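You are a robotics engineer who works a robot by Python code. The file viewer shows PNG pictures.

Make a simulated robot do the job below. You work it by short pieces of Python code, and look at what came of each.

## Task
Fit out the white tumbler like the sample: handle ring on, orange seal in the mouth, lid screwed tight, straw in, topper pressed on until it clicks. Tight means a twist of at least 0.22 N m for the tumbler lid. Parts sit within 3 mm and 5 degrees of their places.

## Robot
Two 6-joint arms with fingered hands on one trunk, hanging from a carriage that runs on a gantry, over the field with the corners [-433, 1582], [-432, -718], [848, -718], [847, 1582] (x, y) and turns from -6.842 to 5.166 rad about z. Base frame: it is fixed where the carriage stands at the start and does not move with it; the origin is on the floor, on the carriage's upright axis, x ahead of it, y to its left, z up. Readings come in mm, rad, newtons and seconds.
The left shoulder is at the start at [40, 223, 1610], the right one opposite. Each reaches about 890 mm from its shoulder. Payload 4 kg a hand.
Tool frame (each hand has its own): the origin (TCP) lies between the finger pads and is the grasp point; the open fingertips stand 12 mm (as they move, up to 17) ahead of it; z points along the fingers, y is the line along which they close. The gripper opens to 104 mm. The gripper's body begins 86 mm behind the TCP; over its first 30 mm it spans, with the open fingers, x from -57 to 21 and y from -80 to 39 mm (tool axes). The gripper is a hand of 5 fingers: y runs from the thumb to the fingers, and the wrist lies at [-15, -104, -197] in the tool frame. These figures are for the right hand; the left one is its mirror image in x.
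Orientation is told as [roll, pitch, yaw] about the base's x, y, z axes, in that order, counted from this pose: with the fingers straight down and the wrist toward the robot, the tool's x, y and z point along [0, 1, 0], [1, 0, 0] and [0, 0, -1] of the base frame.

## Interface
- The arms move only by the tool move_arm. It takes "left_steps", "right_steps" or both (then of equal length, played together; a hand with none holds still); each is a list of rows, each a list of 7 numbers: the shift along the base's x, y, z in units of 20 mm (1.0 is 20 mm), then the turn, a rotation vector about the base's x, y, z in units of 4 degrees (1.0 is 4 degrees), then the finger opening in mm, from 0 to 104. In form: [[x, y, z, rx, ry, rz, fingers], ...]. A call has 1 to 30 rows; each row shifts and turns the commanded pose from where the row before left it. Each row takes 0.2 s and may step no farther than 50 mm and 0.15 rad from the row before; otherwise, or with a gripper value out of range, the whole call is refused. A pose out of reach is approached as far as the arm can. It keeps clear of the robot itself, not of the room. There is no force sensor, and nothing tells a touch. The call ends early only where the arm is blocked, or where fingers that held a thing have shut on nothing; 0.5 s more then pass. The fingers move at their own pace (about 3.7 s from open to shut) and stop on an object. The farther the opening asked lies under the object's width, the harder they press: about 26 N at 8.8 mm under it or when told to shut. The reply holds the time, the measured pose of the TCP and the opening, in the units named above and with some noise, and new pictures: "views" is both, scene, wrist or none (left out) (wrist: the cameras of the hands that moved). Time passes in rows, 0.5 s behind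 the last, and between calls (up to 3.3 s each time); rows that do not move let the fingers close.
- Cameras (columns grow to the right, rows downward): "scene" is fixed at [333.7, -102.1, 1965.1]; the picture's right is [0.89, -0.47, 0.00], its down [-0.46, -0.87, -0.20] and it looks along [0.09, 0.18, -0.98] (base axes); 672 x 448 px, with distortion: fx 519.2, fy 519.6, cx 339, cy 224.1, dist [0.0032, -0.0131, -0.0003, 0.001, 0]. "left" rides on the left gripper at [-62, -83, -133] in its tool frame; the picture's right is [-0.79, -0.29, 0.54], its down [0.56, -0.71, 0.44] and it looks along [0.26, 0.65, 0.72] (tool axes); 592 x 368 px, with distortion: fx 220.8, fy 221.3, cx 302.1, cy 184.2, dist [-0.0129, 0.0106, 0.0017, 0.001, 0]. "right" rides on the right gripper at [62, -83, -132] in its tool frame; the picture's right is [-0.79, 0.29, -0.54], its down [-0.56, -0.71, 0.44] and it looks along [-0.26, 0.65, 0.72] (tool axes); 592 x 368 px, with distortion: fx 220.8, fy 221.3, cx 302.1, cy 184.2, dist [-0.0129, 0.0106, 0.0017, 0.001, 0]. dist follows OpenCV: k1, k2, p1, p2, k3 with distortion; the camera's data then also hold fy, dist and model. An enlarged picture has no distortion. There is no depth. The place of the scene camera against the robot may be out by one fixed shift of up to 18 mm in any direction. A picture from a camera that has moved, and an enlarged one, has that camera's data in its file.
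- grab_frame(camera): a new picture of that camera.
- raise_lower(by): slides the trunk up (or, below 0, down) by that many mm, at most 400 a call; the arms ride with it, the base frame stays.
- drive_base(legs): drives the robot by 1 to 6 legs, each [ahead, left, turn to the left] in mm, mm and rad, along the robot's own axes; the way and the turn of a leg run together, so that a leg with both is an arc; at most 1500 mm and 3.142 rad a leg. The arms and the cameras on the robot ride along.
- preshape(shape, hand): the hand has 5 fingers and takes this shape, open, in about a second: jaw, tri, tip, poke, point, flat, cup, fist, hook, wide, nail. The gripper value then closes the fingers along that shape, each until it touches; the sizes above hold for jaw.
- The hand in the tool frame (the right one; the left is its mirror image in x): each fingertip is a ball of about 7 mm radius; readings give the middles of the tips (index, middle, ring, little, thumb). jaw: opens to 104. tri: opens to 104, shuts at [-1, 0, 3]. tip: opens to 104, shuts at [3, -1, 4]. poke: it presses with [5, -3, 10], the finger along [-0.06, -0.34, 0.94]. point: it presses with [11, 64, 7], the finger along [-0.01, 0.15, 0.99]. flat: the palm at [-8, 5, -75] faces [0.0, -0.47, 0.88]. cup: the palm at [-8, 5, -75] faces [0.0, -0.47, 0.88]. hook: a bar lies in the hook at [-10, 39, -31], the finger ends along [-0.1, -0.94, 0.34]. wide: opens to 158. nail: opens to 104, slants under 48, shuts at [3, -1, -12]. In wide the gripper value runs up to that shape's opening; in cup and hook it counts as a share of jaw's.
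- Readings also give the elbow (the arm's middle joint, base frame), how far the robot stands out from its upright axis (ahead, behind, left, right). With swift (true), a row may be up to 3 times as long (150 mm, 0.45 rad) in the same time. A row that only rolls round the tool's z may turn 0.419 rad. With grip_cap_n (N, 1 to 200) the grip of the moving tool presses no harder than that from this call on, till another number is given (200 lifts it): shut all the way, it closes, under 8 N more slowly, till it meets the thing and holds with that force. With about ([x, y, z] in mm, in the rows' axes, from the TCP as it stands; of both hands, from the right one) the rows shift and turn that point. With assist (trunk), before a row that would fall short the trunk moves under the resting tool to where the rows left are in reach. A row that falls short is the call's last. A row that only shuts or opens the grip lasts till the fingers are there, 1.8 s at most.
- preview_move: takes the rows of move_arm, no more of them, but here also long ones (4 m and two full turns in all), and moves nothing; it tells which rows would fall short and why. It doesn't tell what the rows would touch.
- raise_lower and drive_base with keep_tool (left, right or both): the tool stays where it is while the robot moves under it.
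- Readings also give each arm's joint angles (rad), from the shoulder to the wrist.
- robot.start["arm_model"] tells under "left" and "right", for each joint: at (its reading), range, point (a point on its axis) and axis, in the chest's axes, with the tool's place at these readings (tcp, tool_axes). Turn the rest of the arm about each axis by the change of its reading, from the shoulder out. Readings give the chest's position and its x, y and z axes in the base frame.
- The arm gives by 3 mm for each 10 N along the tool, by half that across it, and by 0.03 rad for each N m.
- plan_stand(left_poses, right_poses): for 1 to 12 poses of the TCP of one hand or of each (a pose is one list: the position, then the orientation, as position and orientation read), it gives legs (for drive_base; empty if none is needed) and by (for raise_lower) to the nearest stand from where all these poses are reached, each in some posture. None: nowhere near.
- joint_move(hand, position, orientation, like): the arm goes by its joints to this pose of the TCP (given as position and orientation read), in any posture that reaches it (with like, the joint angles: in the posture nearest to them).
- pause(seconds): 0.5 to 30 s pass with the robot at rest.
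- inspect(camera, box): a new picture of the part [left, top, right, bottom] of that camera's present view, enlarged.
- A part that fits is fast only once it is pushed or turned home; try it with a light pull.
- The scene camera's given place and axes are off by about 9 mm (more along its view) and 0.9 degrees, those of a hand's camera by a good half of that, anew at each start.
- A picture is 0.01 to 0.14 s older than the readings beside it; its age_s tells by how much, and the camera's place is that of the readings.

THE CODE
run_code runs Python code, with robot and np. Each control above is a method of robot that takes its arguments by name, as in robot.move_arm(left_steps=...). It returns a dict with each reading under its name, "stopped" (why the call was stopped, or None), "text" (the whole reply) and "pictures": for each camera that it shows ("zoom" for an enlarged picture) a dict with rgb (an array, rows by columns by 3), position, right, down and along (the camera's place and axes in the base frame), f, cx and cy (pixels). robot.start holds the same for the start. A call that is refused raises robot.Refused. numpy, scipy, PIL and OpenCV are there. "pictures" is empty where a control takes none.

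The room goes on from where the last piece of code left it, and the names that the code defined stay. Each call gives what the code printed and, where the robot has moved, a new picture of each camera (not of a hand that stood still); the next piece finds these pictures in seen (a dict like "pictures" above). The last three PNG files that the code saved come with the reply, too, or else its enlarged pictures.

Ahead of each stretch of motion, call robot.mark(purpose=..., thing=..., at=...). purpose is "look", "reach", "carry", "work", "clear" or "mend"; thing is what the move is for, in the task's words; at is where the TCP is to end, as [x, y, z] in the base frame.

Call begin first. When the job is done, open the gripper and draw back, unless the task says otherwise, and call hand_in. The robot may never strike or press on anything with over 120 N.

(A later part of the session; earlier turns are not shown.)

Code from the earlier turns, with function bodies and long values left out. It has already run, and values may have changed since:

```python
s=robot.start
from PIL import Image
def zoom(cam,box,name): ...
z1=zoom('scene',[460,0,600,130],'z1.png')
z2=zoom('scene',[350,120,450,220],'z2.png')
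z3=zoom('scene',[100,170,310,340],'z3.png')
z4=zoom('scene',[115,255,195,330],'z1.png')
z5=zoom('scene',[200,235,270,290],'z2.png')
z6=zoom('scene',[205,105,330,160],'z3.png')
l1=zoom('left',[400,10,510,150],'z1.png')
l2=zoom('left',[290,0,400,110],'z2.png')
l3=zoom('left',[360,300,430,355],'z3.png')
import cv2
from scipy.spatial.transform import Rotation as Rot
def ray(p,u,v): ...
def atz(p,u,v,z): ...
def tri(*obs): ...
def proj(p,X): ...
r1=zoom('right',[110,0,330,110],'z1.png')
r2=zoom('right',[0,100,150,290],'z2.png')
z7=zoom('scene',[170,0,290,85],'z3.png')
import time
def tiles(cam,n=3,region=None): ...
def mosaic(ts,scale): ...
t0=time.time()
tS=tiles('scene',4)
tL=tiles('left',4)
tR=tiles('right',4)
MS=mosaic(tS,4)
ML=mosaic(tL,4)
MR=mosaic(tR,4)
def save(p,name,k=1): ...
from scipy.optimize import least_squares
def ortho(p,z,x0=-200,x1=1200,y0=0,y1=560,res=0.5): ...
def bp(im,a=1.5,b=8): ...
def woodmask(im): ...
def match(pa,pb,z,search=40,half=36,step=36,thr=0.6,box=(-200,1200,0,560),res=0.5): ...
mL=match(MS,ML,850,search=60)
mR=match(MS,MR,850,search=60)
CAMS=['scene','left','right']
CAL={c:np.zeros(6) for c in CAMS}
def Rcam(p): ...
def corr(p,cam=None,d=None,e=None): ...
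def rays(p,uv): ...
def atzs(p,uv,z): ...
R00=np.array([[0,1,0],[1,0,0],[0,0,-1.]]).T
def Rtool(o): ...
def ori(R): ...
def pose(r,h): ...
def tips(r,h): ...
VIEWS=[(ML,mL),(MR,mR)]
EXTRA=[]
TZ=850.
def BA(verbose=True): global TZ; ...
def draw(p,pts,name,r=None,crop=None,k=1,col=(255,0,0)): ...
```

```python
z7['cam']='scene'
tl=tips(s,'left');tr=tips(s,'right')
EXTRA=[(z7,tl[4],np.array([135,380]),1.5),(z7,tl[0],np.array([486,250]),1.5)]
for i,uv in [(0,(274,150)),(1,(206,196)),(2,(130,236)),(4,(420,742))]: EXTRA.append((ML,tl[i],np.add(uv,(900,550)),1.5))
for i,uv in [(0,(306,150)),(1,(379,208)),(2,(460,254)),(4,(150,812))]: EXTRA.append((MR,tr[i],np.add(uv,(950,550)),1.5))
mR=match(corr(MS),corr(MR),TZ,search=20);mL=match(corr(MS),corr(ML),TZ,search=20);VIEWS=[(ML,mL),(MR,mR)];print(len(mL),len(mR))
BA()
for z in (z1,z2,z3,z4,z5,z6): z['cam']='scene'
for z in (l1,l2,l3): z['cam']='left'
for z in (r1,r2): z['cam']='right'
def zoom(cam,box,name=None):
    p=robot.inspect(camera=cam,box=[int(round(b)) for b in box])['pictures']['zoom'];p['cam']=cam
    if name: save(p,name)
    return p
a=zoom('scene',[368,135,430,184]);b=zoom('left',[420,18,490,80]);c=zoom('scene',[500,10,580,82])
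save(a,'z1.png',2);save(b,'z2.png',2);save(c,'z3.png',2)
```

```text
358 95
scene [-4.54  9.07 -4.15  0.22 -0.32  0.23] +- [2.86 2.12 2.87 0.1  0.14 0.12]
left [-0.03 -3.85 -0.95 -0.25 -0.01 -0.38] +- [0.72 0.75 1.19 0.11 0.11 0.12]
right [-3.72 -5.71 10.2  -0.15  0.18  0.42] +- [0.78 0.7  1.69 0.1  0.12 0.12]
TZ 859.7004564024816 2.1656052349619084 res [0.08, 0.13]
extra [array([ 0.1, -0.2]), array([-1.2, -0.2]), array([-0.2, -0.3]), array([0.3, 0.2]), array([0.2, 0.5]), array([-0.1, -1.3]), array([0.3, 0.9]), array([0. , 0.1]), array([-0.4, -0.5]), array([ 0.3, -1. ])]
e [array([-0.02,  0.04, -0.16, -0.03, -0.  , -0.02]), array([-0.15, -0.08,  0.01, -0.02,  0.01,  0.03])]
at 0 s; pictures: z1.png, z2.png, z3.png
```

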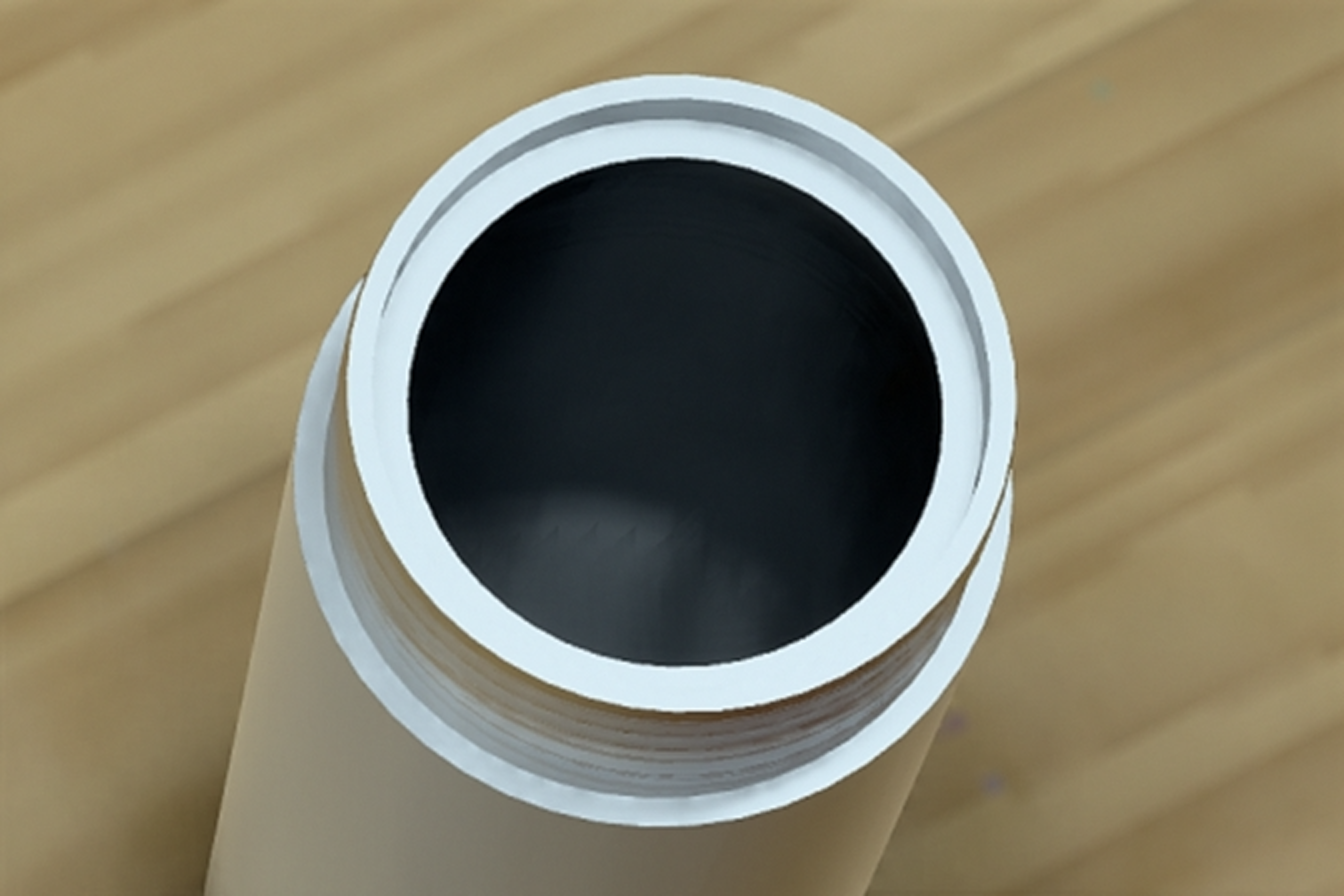

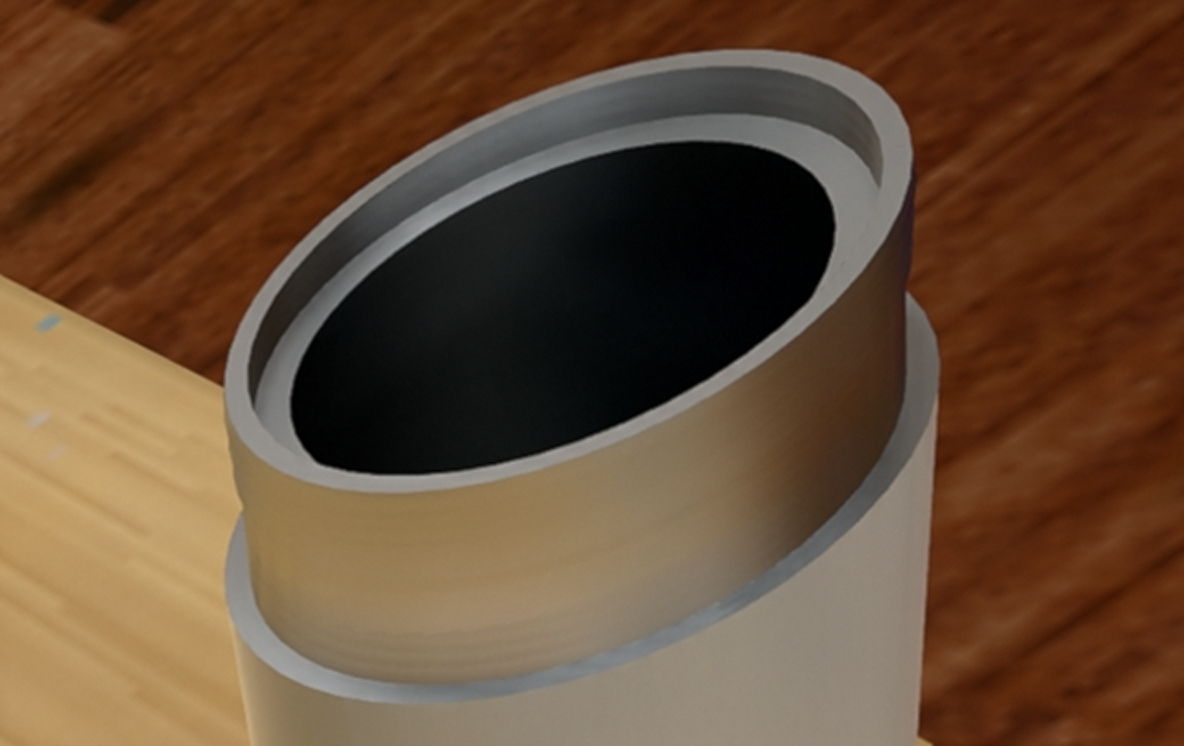

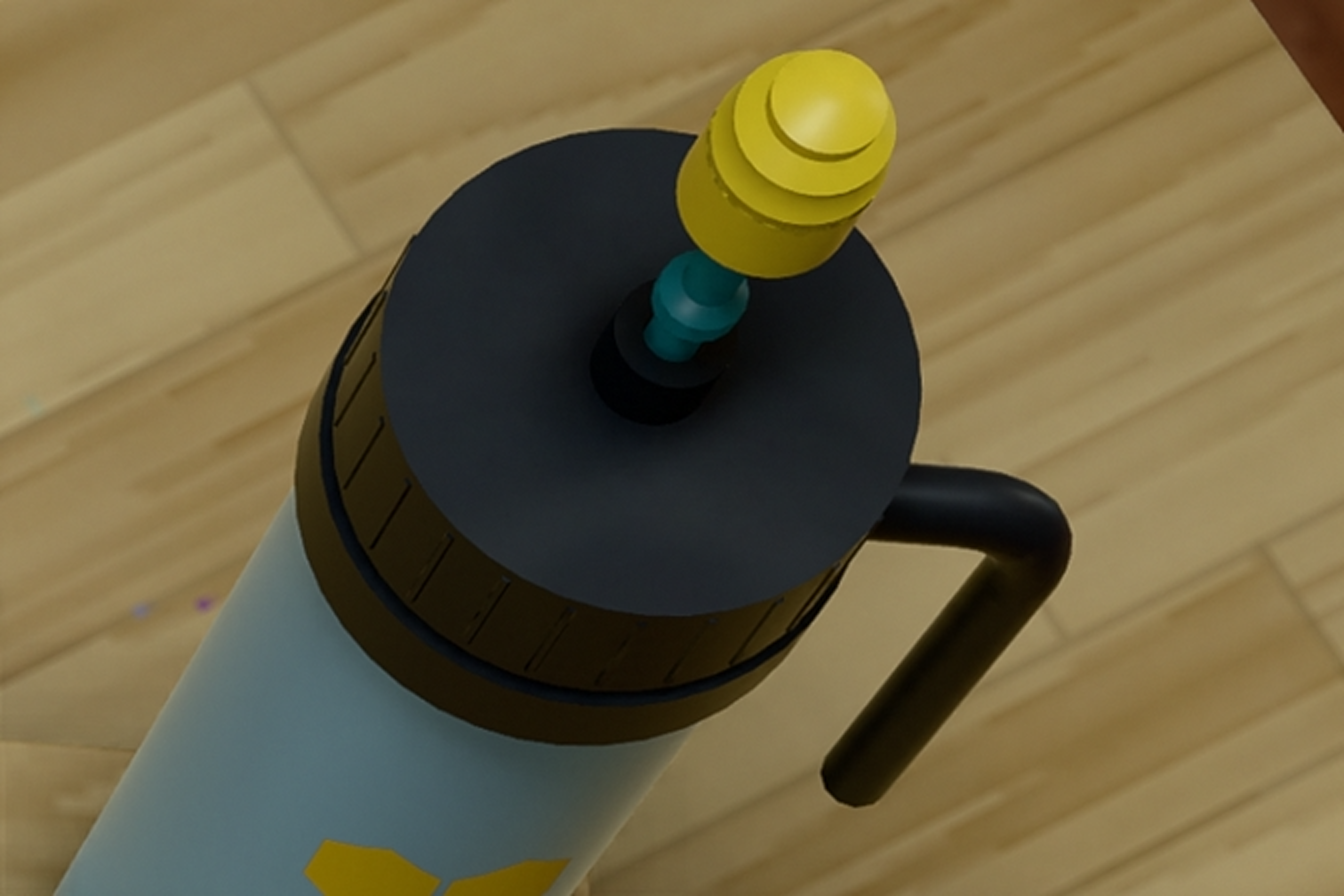

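```python
def circ(obs,x0,fix=()):
    x0=np.array(x0,float);fr=[i for i in range(4) if i not in fix]
    def f(v):
        x=x0.copy();x[fr]=v
        return np.concatenate([np.linalg.norm(atzs(corr(p),np.array(uv,float),x[2])[:,:2]-x[:2],axis=1)-x[3] for p,uv in obs])
    so=least_squares(f,x0[fr]);x=x0.copy();x[fr]=so.x
    return x,round(float(np.sqrt(np.mean(so.fun**2))),2)
h=lambda l,k=2:(np.array(l,float)+.5)/k-.5
mouthS,mouthL,sampS=a,b,c
OB={}
OB['rim']=[(a,h([(680,74),(347,385),(1016,400),(685,712),(440,618),(920,622),(450,162),(910,160)])),(b,h([(750,49),(913,150),(224,400),(400,492),(520,100),(700,405),(320,228)]))]
OB['rimin']=[(a,h([(680,98),(990,400),(460,185),(900,185)])),(b,h([(745,66),(882,160),(248,385),(400,474),(520,118),(690,390)]))]
OB['seat']=[(a,h([(680,119),(470,200),(890,205)])),(b,h([(730,114),(520,160),(300,325),(850,147)]))]
OB['bore']=[(a,h([(675,157),(408,405),(943,415),(678,666)])),(b,h([(700,141),(835,230),(290,400),(520,180)]))]
OB['shoulder']=[(a,h([(294,470),(660,826),(1012,500),(400,724),(900,735),(340,320)])),(b,h([(224,585),(430,702),(940,370),(700,635),(860,522)]))]
for k,o in OB.items(): print(k,circ(o,[570,119,1055,35]))
rim,_=circ(OB['rim'],[570,119,1055,35])
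print('base',circ([(z2,[(217,300),(292,369),(240,348),(345,348)]),(l1,[(290,351),(250,333),(345,333)]),(r2,[(114,225),(50,304),(95,268)])],[570,119,TZ,35]))
print('seal out',circ([(z6,[(550,179),(478,245),(621,246),(550,313)])],[466,311,TZ+6,30],fix=(2,)))
print('seal in',circ([(z6,[(550,190),(491,245),(608,246),(550,301)])],[466,311,TZ+6,30],fix=(2,)))
print('seal bot',circ([(z6,[(549,319),(500,300),(598,300)])],[466,311,TZ,30.5],fix=(2,3)))
for zz in (TZ+17,TZ+25):
    print('lid top',circ([(z5,[(318,74),(163,228),(472,228),(318,383),(208,120),(427,337)])],[200,130,zz,40],fix=(2,)))
    print('ring out',circ([(z4,[(368,172),(248,295),(365,411),(486,290)])],[0,130,zz,40],fix=(2,)))
    print('ring in',circ([(z4,[(368,190),(267,295),(365,392),(467,290)])],[0,130,zz,40],fix=(2,)))
def bright(p,g=0.5):
    return (255*(p['rgb']/255.)**g).astype(np.uint8)
ringS=zoom('scene',[122,262,190,328]);save(bright(ringS),'z1.png',2)
lidS=zoom('scene',[210,240,258,286]);save(bright(lidS),'z2.png',2)
strL=zoom('left',[505,305,592,368]);save(strL,'z3.png',2)
```

```text
rim (array([ 565.53,  120.64, 1059.27,   33.56]), 0.29)
rimin (array([ 565.71,  120.69, 1059.23,   30.86]), 0.34)
seat (array([ 565.9 ,  120.08, 1052.55,   31.27]), 0.46)
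bore (array([ 565.64,  120.75, 1053.48,   26.93]), 0.07)
shoulder (array([ 565.57,  120.52, 1031.27,   36.87]), 0.22)
base (array([565.75, 119.96, 861.55,  36.51]), 0.15)
seal out (array([457.03, 307.79, 865.7 ,  29.78]), 0.13)
seal in (array([457.12, 307.95, 865.7 ,  24.52]), 0.04)
seal bot (array([457.08, 308.47, 859.7 ,  30.5 ]), 0.18)
lid top (array([187.26, 126.2 , 876.7 ,  40.54]), 0.37)
ring out (array([ 16.48, 120.06, 876.7 ,  41.46]), 0.11)
ring in (array([ 16.52, 120.14, 876.7 ,  34.94]), 0.01)
lid top (array([188.27, 124.48, 884.7 ,  40.25]), 0.36)
ring out (array([ 18.75, 118.39, 884.7 ,  41.16]), 0.11)
ring in (array([ 18.78, 118.46, 884.7 ,  34.68]), 0.01)
at 0 s; pictures: z1.png, z2.png, z3.png
```

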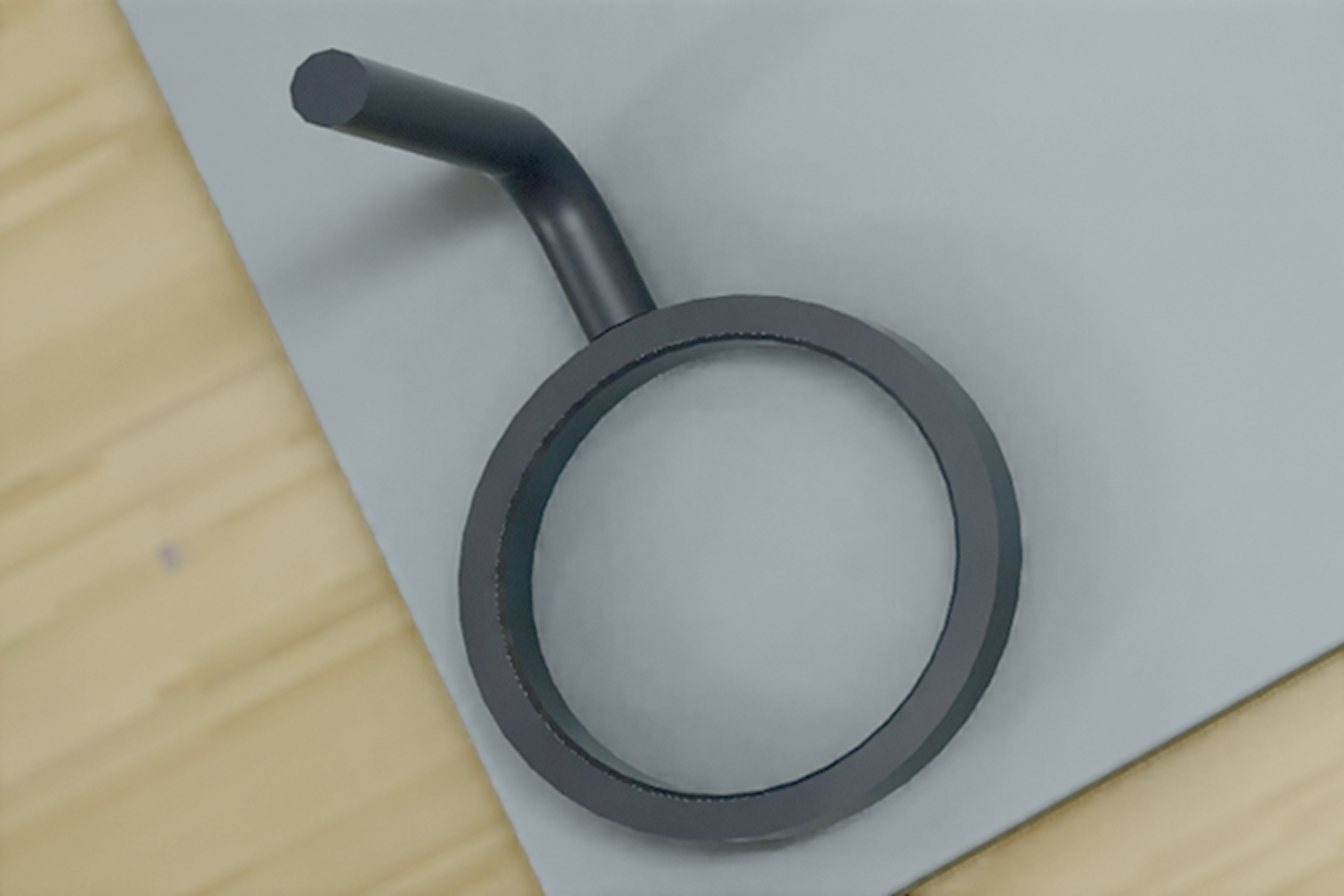

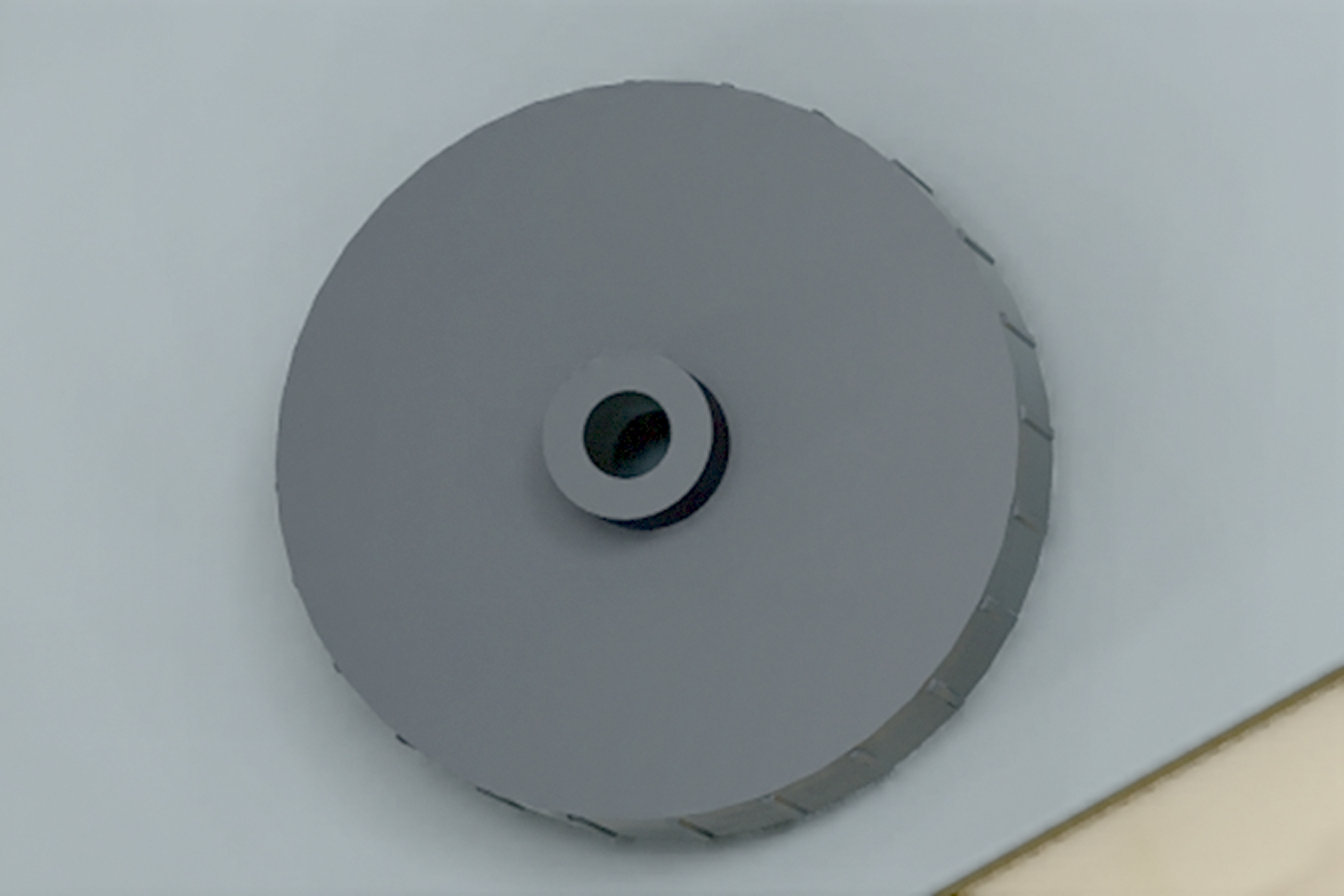

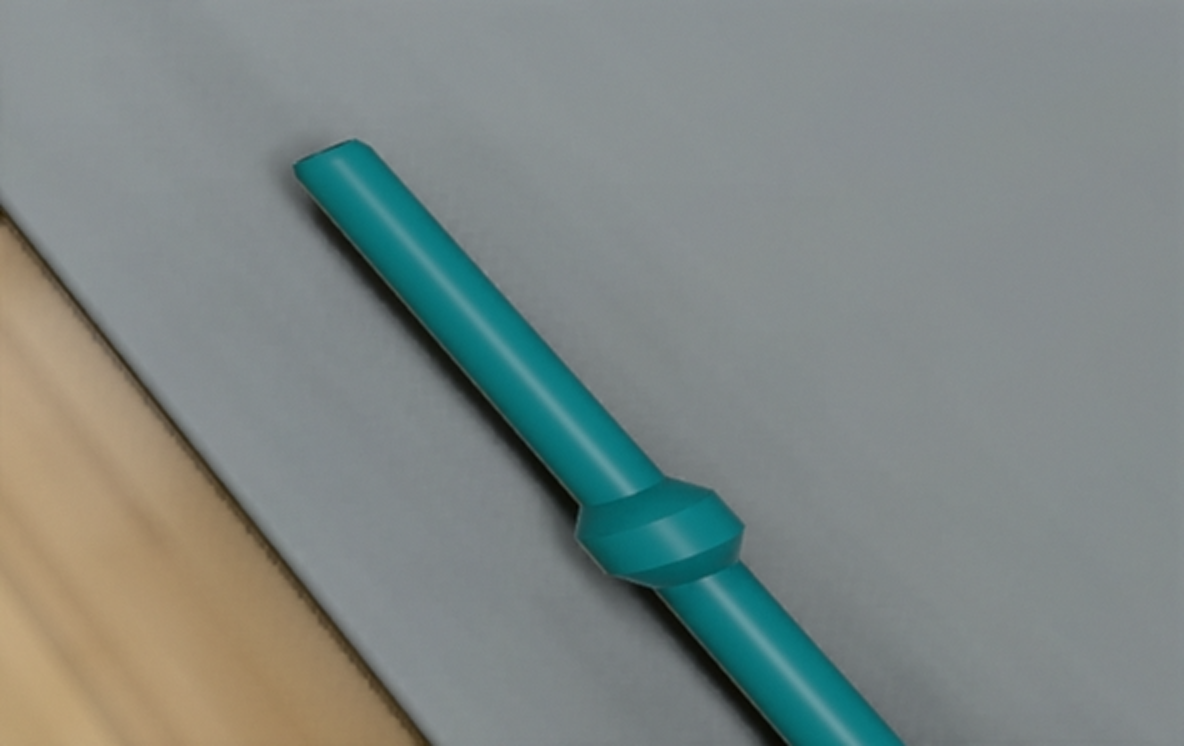

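```python
def T(*obs): return tri(*[(corr(p),u,v) for p,u,v in obs])
def Z(p,u,v,z): return atz(corr(p),u,v,z)
def onaxis(p,u,v,xy):
    o,d=ray(corr(p),u,v);t=np.dot(np.array(xy)-o[:2],d[:2])/np.dot(d[:2],d[:2]);X=o+t*d;return X
print('straw top',T((strL,164,76),(z3,421,59)));print('bead',T((strL,330,265),(z3,382.5,77)))
print('mat corner',T((z6,275,422),(ML,1114/.6,676/.6)))
zs=T((strL,330,265),(z3,382.5,77))[0][2]
print('straw bottom',Z(z3,140,208,zs),'supports',Z(z3,193,182,zs),Z(z3,347,99,zs))
MZ=TZ+2
rb=circ([(ringS,h([(1022,550),(990,690),(900,795),(985,420)]))],[16,120,MZ,41.5],fix=(2,3));print('ring bottom',rb)
for zz in(MZ+12,MZ+14): print('ring top',circ([(ringS,h([(459,580),(740,294),(998,560),(720,838),(545,375),(915,760)]))],[16,120,zz,41.5],fix=(2,)))
print('handle root',Z(ringS,316,168,MZ+7),'mid',Z(ringS,286,112,MZ+7))
for zz in (70,80,90,100,110): print(zz,Z(ringS,164.5,43.5,MZ+zz),np.linalg.norm(Z(ringS,145,44,MZ+zz)-Z(ringS,184,43,MZ+zz)))
print('lid bottom',circ([(lidS,h([(1052,480),(1020,620),(890,770),(760,835)]))],[188,124,MZ,40.3],fix=(2,3)))
for zz in(MZ+20,MZ+24):print('lid top',circ([(lidS,h([(277,460),(660,80),(1018,450),(640,820),(385,195),(915,705)]))],[188,124,zz,40.3],fix=(2,)))
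for zz in(MZ+30,MZ+34):print('hole',circ([(lidS,h([(583,435),(671,434),(627,390),(626,478)]))],[188,124,zz,5],fix=(2,)),circ([(lidS,h([(542,437),(713,434),(627,520)]))],[188,124,zz,9],fix=(2,)))
print('topper top',T((z6,93,170),(l3,288,191)))
print('topper bottom',circ([(z6,[(102,220),(132,190),(80,210),(124,210)]),(l3,[(368,205),(350,155),(350,243)])],[300,430,TZ,13],fix=(2,)))
sb=circ([(z1,[(192,310),(245,362),(205,343),(285,352)]),(r1,[(250,100),(135,25),(190,82),(278,90)]),(l2,[(310,293),(366,248),(345,280)])],[880,210,885,37]);print('sample base',sb)
xy=sb[0][:2]
print('sample lid top',circ([(sampS,h([(635,128),(382,350),(921,390),(670,616),(450,525)]))],[*xy,1090,40.3],fix=(3,)))
for n,(u,v) in dict(lidtop=(651,370),spout=(675,330),bead=(700,297),topbot=(768,193),topmid=(795,143),toptop=(828,100)).items(): print(n,onaxis(sampS,u/2,v/2,xy),onaxis(sampS,u/2,v/2,xy)[2]-sb[0][2])
print('sample handle',Z(sampS,445,251,sb[0][2]+179),Z(sampS,500,256,sb[0][2]+179))
topS=zoom('scene',[208,113,240,137]);save(topS,'z1.png',1.5)
q=zoom('scene',[190,185,245,222]);save(q,'z2.png',1.5)
q=zoom('left',[300,0,350,40]);save(bright(q),'z3.png',1.5)
```

```text
straw top (array([262.43, 261.38, 875.4 ]), [0.38834568337402586, 0.38834568337397385])
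bead (array([227.74, 261.08, 879.39]), [0.04674773250080282, 0.046747732500869464])
mat corner (array([321.34, 293.05, 863.97]), [0.45444867112235693, 0.4544486711224403])
straw bottom [  8.21 254.34 879.39] supports [ 54.61 253.81 879.39] [194.04 257.92 879.39]
ring bottom (array([ 15.34, 119.85, 861.7 ,  41.5 ]), 0.16)
ring top (array([ 15.63, 120.82, 873.7 ,  41.81]), 0.45)
ring top (array([ 16.2 , 120.4 , 875.7 ,  41.73]), 0.45)
handle root [ 15.13 161.19 868.7 ] mid [ 13.86 181.6  868.7 ]
70 [  8.01 200.45 931.7 ] 11.547183805276761
80 [ 11.07 197.47 941.7 ] 11.435687266371277
90 [ 14.14 194.48 951.7 ] 11.32419072746564
100 [ 17.2 191.5 961.7] 11.212694188560103
110 [ 20.26 188.52 971.7 ] 11.101197649654493
lid bottom (array([187.75, 124.43, 861.7 ,  40.3 ]), 0.22)
lid top (array([187.93, 125.02, 881.7 ,  40.37]), 0.29)
lid top (array([188.43, 124.16, 885.7 ,  40.22]), 0.29)
hole (array([187.82, 125.29, 891.7 ,   4.73]), 0.01) (array([187.83, 125.17, 891.7 ,   9.17]), 0.0)
hole (array([188.33, 124.42, 895.7 ,   4.72]), 0.01) (array([188.34, 124.31, 895.7 ,   9.14]), 0.0)
topper top (array([302.55, 421.08, 879.92]), [0.49125686016392356, 0.4912568601639043])
topper bottom (array([301.88, 420.06, 859.7 ,  12.39]), 0.15)
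sample base (array([894.48, 189.5 , 885.19,  35.99]), 0.85)
sample lid top (array([ 897.88,  191.54, 1086.4 ,   40.3 ]), 0.18)
lidtop [ 894.43  189.59 1091.92] 206.7270778109878
spout [ 894.27  189.9  1102.31] 217.11301749385848
bead [ 894.43  189.59 1111.28] 226.08529065600146
topbot [ 894.33  189.77 1137.39] 252.19762469771285
topmid [ 893.98  190.43 1148.88] 263.68688925963534
toptop [ 894.21  190.   1159.49] 274.30060696429064
sample handle [ 932.66  163.03 1064.19] [ 946.53  153.72 1064.19]
at 0 s; pictures: z1.png, z2.png, z3.png
```

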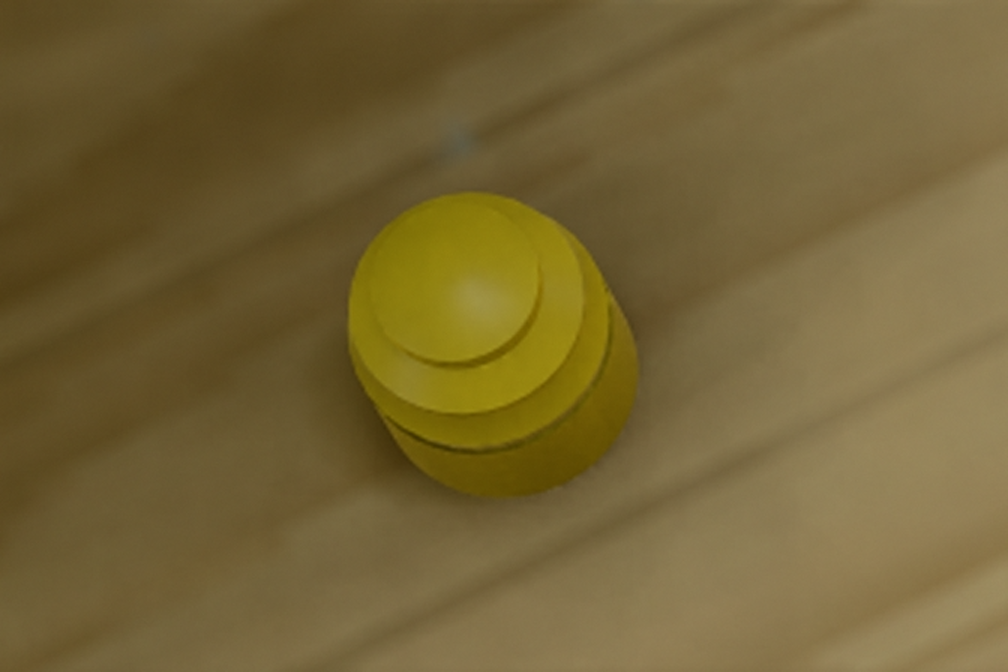

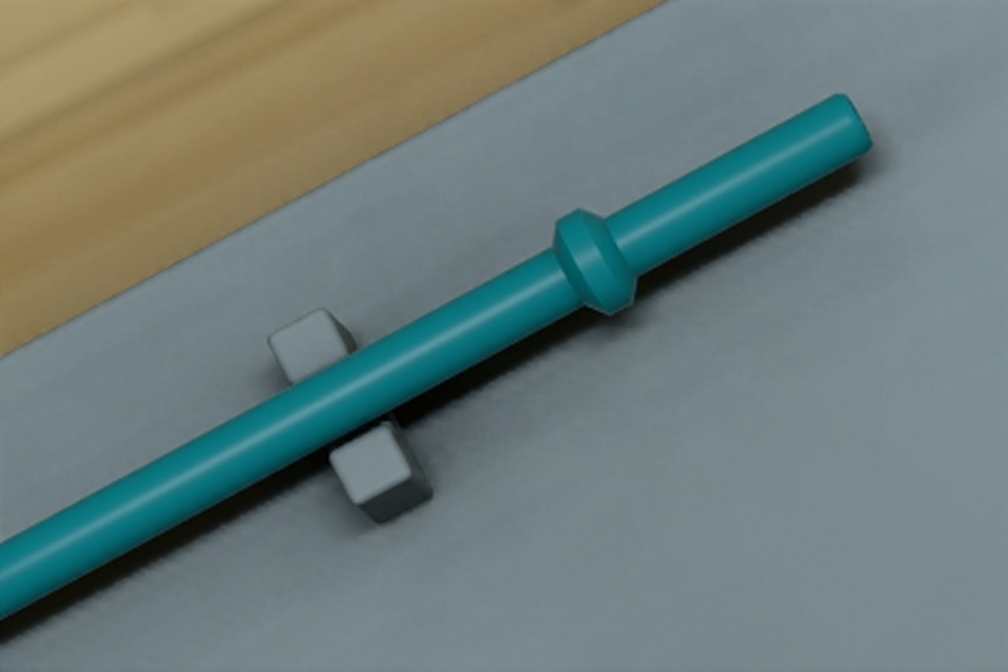

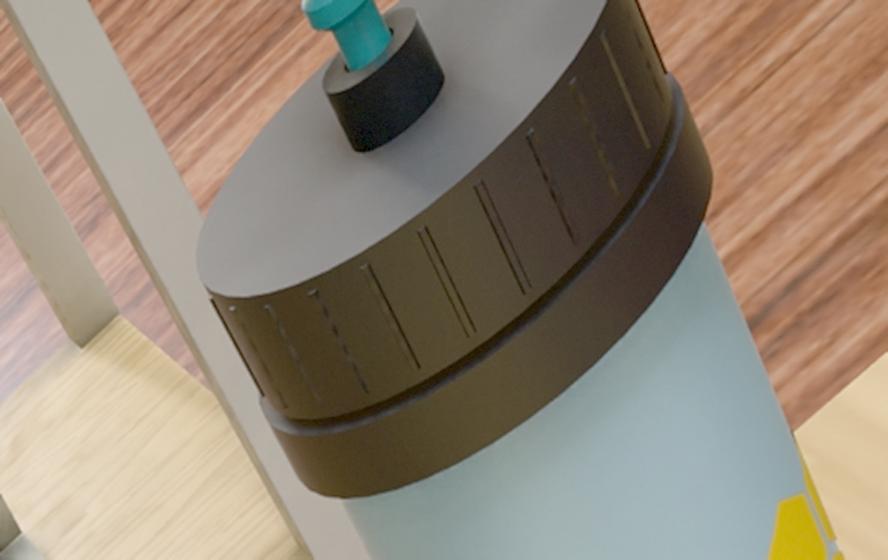

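```python
def unwrap(p,xy,r,z0,z1_,a0,a1,k=6):
    A,Zz=np.meshgrid(np.radians(np.arange(a0,a1,1/k)),np.arange(z1_,z0,-r*np.pi/180/k))
    P=np.c_[xy[0]+r*np.cos(A.ravel()),xy[1]+r*np.sin(A.ravel()),Zz.ravel()]
    uv=proj(corr(p),P).astype(np.float32).reshape(A.shape+(2,))
    im=cv2.remap(p['rgb'],uv[...,0],uv[...,1],cv2.INTER_LINEAR)
    for a in range(a0,a1,10):
        cv2.line(im,((a-a0)*k,0),((a-a0)*k,15),(255,0,0));cv2.putText(im,str(a),((a-a0)*k,28),0,.4,(255,0,0))
    return im
save(unwrap(l1,(565.6,120.6),37,890,990,30,200),'z1.png')
save(unwrap(z1,(895.5,190),37,915,1015,-200,-30),'z2.png')
AM=s['arm_model'];IDX=[0,1,3,4,5,6]
def rod(a,t):
    K=np.array([[0,-a[2],a[1]],[a[2],0,-a[0]],[-a[1],a[0],0]]);return np.eye(3)+np.sin(t)*K+(1-np.cos(t))*K@K
MOD={h_:dict(at=np.array(AM[h_]['at'])[IDX],rg=np.array(AM[h_]['range'])[IDX],pt=np.array(AM[h_]['point'])[IDX],ax=np.array([np.array(a)/np.linalg.norm(a) for a in np.array(AM[h_]['axis'])[IDX]]),tcp=np.array(AM[h_]['tcp']),R=R00.copy()) for h_ in('left','right')}
def fk(hd,q,st):
    m=MOD[hd];R=rod([0,0,1],st[3]);t=np.array(st[:3],float);P=[];A=[]
    for i in range(6):
        P.append(R@m['pt'][i]+t);A.append(R@m['ax'][i])
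        Ri=rod(m['ax'][i],q[i]-m['at'][i]);t=t+R@(m['pt'][i]-Ri@m['pt'][i]);R=R@Ri
    return R@m['tcp']+t,R@m['R'],np.array(P),np.array(A)
def rv(R): return Rot.from_matrix(R).as_rotvec()
def ik(hd,p,R,q0,st,it=30):
    q=np.array(q0,float)
    for _ in range(it):
        pp,RR,P,A=fk(hd,q,st);e=np.r_[(p-pp)/300,rv(R@RR.T)]
        J=np.r_[np.cross(A,pp-P).T/300,A.T]
        if np.linalg.norm(e)<1e-4: return q,np.linalg.svd(J,compute_uv=False)[-1]
        dq=J.T@np.linalg.solve(J@J.T+1e-5*np.eye(6),e);n=np.abs(dq).max()
        q=q+dq*min(1,.5/n)
    return None,0
def margin(hd,q): r=MOD[hd]['rg'];return min((q-r[:,0]).min(),(r[:,1]-q).min())
def allik(hd,p,R,st,n=30):
    rng=np.random.default_rng(0);out=[];r=MOD[hd]['rg']
    for _ in range(n):
        q,sv=ik(hd,np.array(p,float),R,rng.uniform(r[:,0],np.minimum(r[:,1],[1.5,1.4,9,9,9,9])),st,40)
        if q is None: continue
        q=(q+np.pi)%(2*np.pi)-np.pi
        if margin(hd,q)>0 and not any(np.abs(q-o[0]).max()<.02 for o in out): out.append((q,round(sv,3)))
    return out
def side(az,xup,tilt=0):
    a=np.radians(az);t=np.radians(tilt);z=np.array([np.cos(a),np.sin(a),0]);x=np.array([0,0,xup*1.]);y=np.cross(z,x)
    return rod([-np.sin(a),np.cos(a),0],t)@np.c_[x,y,z]
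def down(az): return rod([0,0,1],np.radians(az))@R00
st=[0,0,1430,0]
for az in(240,270,300,325):
    for xu in(-1,1): print('pick',az,xu,allik('left',[14,194.5,935],side(az,xu),st))
for az in(-45,-20,10,40):
    for xu in(-1,1): print('place',az,xu,allik('left',[493,108,970],side(az,xu),st))
for az in(60,90,120,150): print('hold',az,allik('right',[566,121,990],side(az,1),st))
for c_ in [(90,402),(307,909),(1563,248)]: print(Z(MS,c_[0]/.6,c_[1]/.6,TZ))
```

```text
pick 240 -1 [(array([-0.73,  0.39,  1.18, -1.1 ,  1.66,  2.07]), np.float64(0.36)), (array([-0.76,  0.56,  1.56,  2.21, -1.49, -0.77]), np.float64(0.362))]
pick 240 1 []
pick 270 -1 [(array([-0.91,  0.28,  1.2 , -0.7 ,  1.47,  1.88]), np.float64(0.353)), (array([-0.93,  0.51,  1.45,  2.65, -1.31, -1.09]), np.float64(0.354))]
pick 270 1 []
pick 300 -1 [(array([-1.01,  0.07,  1.22, -0.35,  1.39,  1.68]), np.float64(0.35))]
pick 300 1 [(array([-0.85,  0.46,  1.31, -1.23,  1.74, -1.09]), np.float64(0.373)), (array([-0.88,  0.61,  1.71,  2.09, -1.58,  2.38]), np.float64(0.366))]
pick 325 -1 [(array([-1.04, -0.13,  1.24, -0.08,  1.37,  1.52]), np.float64(0.346))]
pick 325 1 [(array([-1.  ,  0.34,  1.31, -0.94,  1.55, -1.23]), np.float64(0.375)), (array([-1.02,  0.56,  1.64,  2.39, -1.36,  2.15]), np.float64(0.368))]
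place -45 -1 [(array([-0.2 , -0.25,  1.34, -0.46,  0.43,  1.74]), np.float64(0.269)), (array([-0.22,  0.01,  1.56,  2.61, -0.27, -1.04]), np.float64(0.092))]
place -45 1 [(array([ 0.22,  0.16,  0.83, -1.38,  1.56, -0.5 ]), np.float64(0.28))]
place -20 -1 [(array([-0.21, -0.21,  1.27, -2.7 , -0.61, -2.15]), np.float64(0.337))]
place -20 1 [(array([-0.06,  0.07,  1.2 , -1.24,  1.08, -0.49]), np.float64(0.345))]
place 10 -1 []
place 10 1 [(array([-0.24, -0.2 ,  1.38, -1.06,  0.59, -0.82]), np.float64(0.259))]
place 40 -1 []
place 40 1 []
hold 60 [(array([ 0.1 , -0.4 ,  1.21,  1.86, -0.34, -0.73]), np.float64(0.083))]
hold 90 [(array([ 0.42, -0.28,  0.48, -1.19,  0.85,  2.24]), np.float64(0.152)), (array([ 0.35, -0.25,  0.99,  1.53, -0.8 , -0.29]), np.float64(0.166))]
hold 120 []
hold 150 []
[-108.71  528.8   859.7 ]
[-108.82   14.5   859.7 ]
[1187.18   12.6   859.7 ]
at 0 s; pictures: z1.png, z2.png
```

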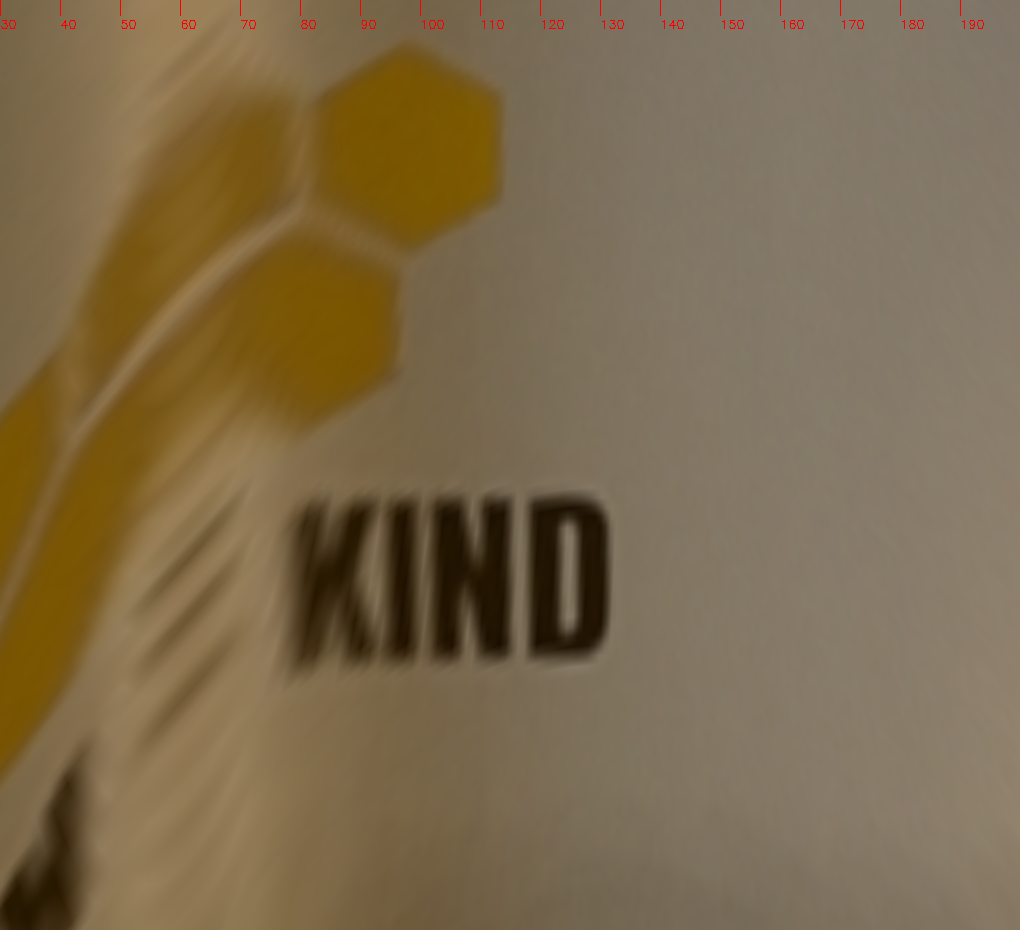

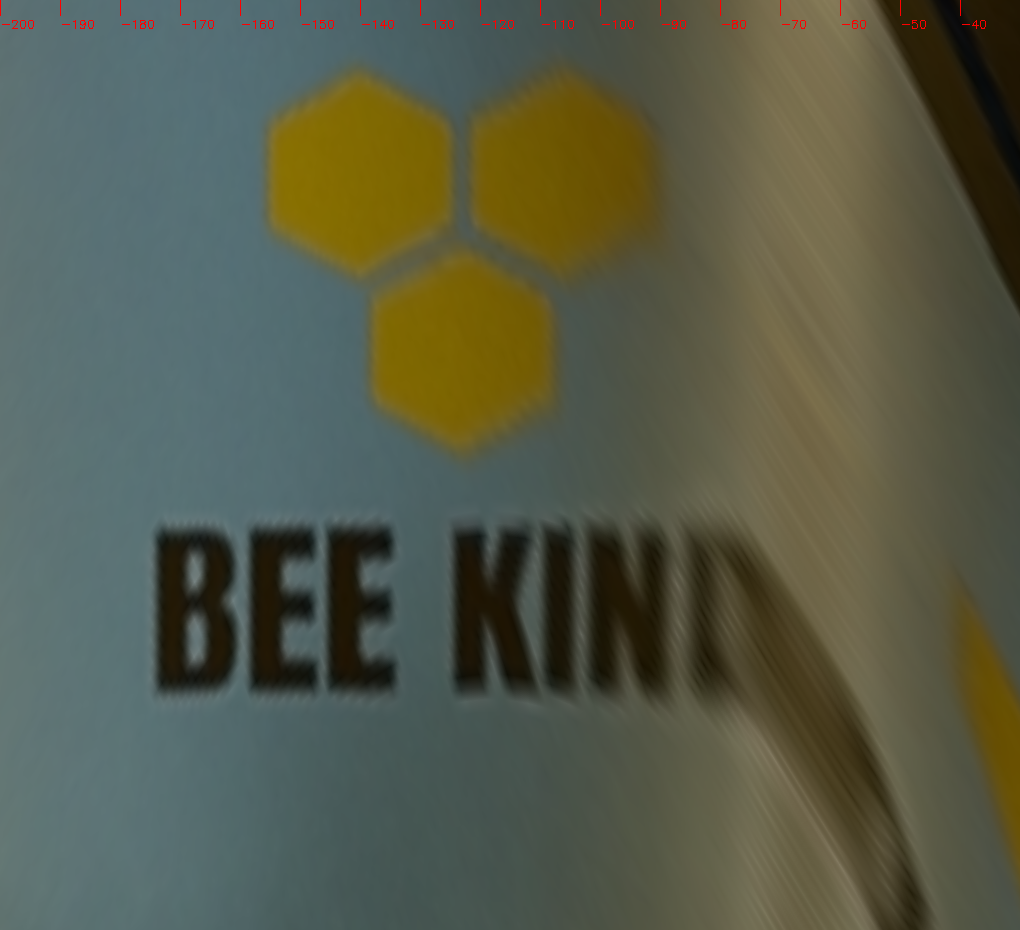

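```python
TU=np.array([565.6,120.6])
def okpose(hd,p,R,st,seeds):
    best=(-9,None)
    for q0 in seeds:
        q,sv=ik(hd,np.array(p,float),R,q0,st,20)
        if q is None: continue
        q=(q+np.pi)%(2*np.pi)-np.pi
        m=min(margin(hd,q),sv*2)
        if m>best[0]: best=(m,q)
    return best
sdD=[[-.4,.5,1.8,.3,-.8,.5],[-.6,.4,1.6,-1.2,.8,2]]
tasks={
'ringpick':[('left',[14,194.5,935],side(a,-1),[[-.9,.28,1.2,-.7,1.47,1.88]]) for a in(260,290)],
'ringplace':[('left',[493,133,970],side(a,1),[[-.06,.07,1.2,-1.24,1.08,-.5]]) for a in(-29,0)],
'hold':[('right',[566,121,990],side(a,1),[[.3,0,1,1.5,-.8,-.3],[.4,-.2,.6,-1.2,.85,2.2]]) for a in(90,120)],
'seal':[('left',[457,308,870],down(a),sdD) for a in(-45,0)],
'mouth':[('left',[566,121,1065],down(a),sdD) for a in(-45,)],
'lid':[('left',[188,125,878],down(a),sdD) for a in(-90,-45,0)],
'straw':[('left',[240,260,882],down(a),sdD) for a in(-90,)],
'strawB':[('left',[240,260,882],down(a),[[-.4,.2,1.8,1,-.8,-1.5],[-.6,0,1.6,-1,-1,-.5]]) for a in(90,)],
'ins':[('left',[566,121,1330],side(a,1),[[-.06,.6,1.8,-1.24,1.08,-.5]]) for a in(-30,0)],
'topper':[('left',[302,420,875],down(a),sdD) for a in(-45,0)]}
t0=time.time()
for st in [[0,0,1430,0],[0,0,1380,0],[100,0,1380,0],[150,0,1400,0],[150,80,1400,0],[200,0,1430,0],[200,100,1430,0],[150,-50,1400,.4],[200,-100,1400,.6],[250,-200,1400,.9],[120,60,1350,0],[100,-50,1380,.4]]:
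    print(st,{k:[round(float(okpose(a,b,c,st,d)[0]),2) for a,b,c,d in v] for k,v in tasks.items()})
print(time.time()-t0)
```

```text
[0, 0, 1430, 0] {'ringpick': [0.3, 0.17], 'ringplace': [0.57, 0.37], 'hold': [0.15, -9.0], 'seal': [0.72, 0.51], 'mouth': [0.26], 'lid': [0.56, 0.4, -0.27], 'straw': [0.71], 'strawB': [-0.01], 'ins': [0.72, 0.43], 'topper': [0.57, 0.53]}
[0, 0, 1380, 0] {'ringpick': [0.15, 0.02], 'ringplace': [0.6, 0.39], 'hold': [0.11, -9.0], 'seal': [0.75, 0.53], 'mouth': [0.27], 'lid': [0.44, 0.3, -0.27], 'straw': [0.67], 'strawB': [-0.1], 'ins': [0.73, 0.39], 'topper': [0.42, 0.42]}
[100, 0, 1380, 0] {'ringpick': [0.03, -0.04], 'ringplace': [0.64, 0.37], 'hold': [0.05, 0.19], 'seal': [0.64, 0.42], 'mouth': [0.26], 'lid': [0.3, 0.05, -0.5], 'straw': [0.34], 'strawB': [-0.21], 'ins': [0.41, 0.04], 'topper': [-9.0, -0.1]}
[150, 0, 1400, 0] {'ringpick': [0.07, 0.05], 'ringplace': [0.63, 0.35], 'hold': [0.03, 0.18], 'seal': [0.55, 0.4], 'mouth': [0.29], 'lid': [0.16, -0.08, -0.22], 'straw': [0.19], 'strawB': [-0.18], 'ins': [0.25, -0.12], 'topper': [-9.0, -0.14]}
[150, 80, 1400, 0] {'ringpick': [0.04, 0.02], 'ringplace': [0.42, 0.1], 'hold': [0.21, 0.3], 'seal': [0.64, 0.2], 'mouth': [-0.03], 'lid': [0.13, -0.12, -0.49], 'straw': [0.29], 'strawB': [-0.52], 'ins': [0.2, -0.1], 'topper': [0.04, 0.05]}
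[200, 0, 1430, 0] {'ringpick': [0.16, -0.11], 'ringplace': [0.62, 0.33], 'hold': [0.03, 0.17], 'seal': [0.47, 0.44], 'mouth': [0.28], 'lid': [0.05, -0.14, -0.23], 'straw': [0.1], 'strawB': [-0.09], 'ins': [0.12, -9.0], 'topper': [-0.07, -0.11]}
[200, 100, 1430, 0] {'ringpick': [0.13, 0.07], 'ringplace': [0.36, 0.05], 'hold': [0.26, 0.35], 'seal': [0.59, 0.11], 'mouth': [-0.15], 'lid': [0.03, -0.18, -0.44], 'straw': [0.18], 'strawB': [-0.43], 'ins': [0.07, -9.0], 'topper': [0.03, 0.01]}
[150, -50, 1400, 0.4] {'ringpick': [0.23, 0.16], 'ringplace': [0.44, 0.33], 'hold': [0.13, 0.37], 'seal': [0.69, 0.33], 'mouth': [0.07], 'lid': [0.42, 0.23, 0.04], 'straw': [0.43], 'strawB': [-0.13], 'ins': [0.37, 0.22], 'topper': [0.7, 0.47]}
[200, -100, 1400, 0.6] {'ringpick': [-0.01, 0.21], 'ringplace': [0.24, 0.39], 'hold': [0.08, 0.36], 'seal': [0.56, 0.39], 'mouth': [0.06], 'lid': [0.33, 0.31, 0.11], 'straw': [0.23], 'strawB': [0.03], 'ins': [0.26, 0.21], 'topper': [0.62, 0.61]}
[250, -200, 1400, 0.9] {'ringpick': [-9.0, -9.0], 'ringplace': [-0.02, 0.43], 'hold': [0.05, 0.29], 'seal': [0.47, 0.43], 'mouth': [0.01], 'lid': [0.02, 0.65, 0.44], 'straw': [-0.06], 'strawB': [0.24], 'ins': [0.04, 0.21], 'topper': [0.3, 0.7]}
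[120, 60, 1350, 0] {'ringpick': [-0.09, -0.15], 'ringplace': [0.5, 0.16], 'hold': [0.15, 0.24], 'seal': [0.57, 0.28], 'mouth': [0.08], 'lid': [0.18, -0.11, -0.64], 'straw': [0.31], 'strawB': [-0.72], 'ins': [0.29, -0.05], 'topper': [-9.0, -0.06]}
[100, -50, 1380, 0.4] {'ringpick': [0.32, 0.13], 'ringplace': [0.43, 0.29], 'hold': [0.19, 0.42], 'seal': [0.62, 0.27], 'mouth': [0.05], 'lid': [0.27, 0.33, 0.08], 'straw': [0.29], 'strawB': [-0.21], 'ins': [0.32, 0.16], 'topper': [0.75, 0.48]}
1.1058309078216553
at 0 s; pictures: none, as the robot has not moved
```

```python
wl=zoom('scene',[50,0,200,100]);wr=zoom('scene',[395,200,525,325])
def armdraw(p,hd,r,name,k=2):
    q=np.array(r[hd+'_joint angles'])[IDX];st=[*r['chest position'],r['robot x, y, heading'][2]]
    pp,RR,P,A=fk(hd,q,st);sx=1 if hd=='right' else -1
    off=P[3]+A[3]*((P[4]-P[3])@A[3])
    c=corr(p);c=dict(c);c['rgb']=cv2.resize(bright(p,.7),None,fx=k,fy=k);c['f']*=k;c['cx']=(c['cx']+.5)*k-.5;c['cy']=(c['cy']+.5)*k-.5
    for X,rr in [(P[4],50),(off,50),(P[5],40),(pp+RR@[62*sx,-83,-132],20)]:
        u,v=proj(c,X)[0];R_=rr*c['f']/((X-c['position'])@c['along'])
        cv2.circle(c['rgb'],(int(u),int(v)),int(R_),(255,0,0),1);cv2.circle(c['rgb'],(int(u),int(v)),3,(255,255,0),-1)
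    save(c,name)
armdraw(wl,'left',s,'z1.png');armdraw(wr,'right',s,'z2.png')
```

```text
at 0 s; pictures: z1.png, z2.png
```

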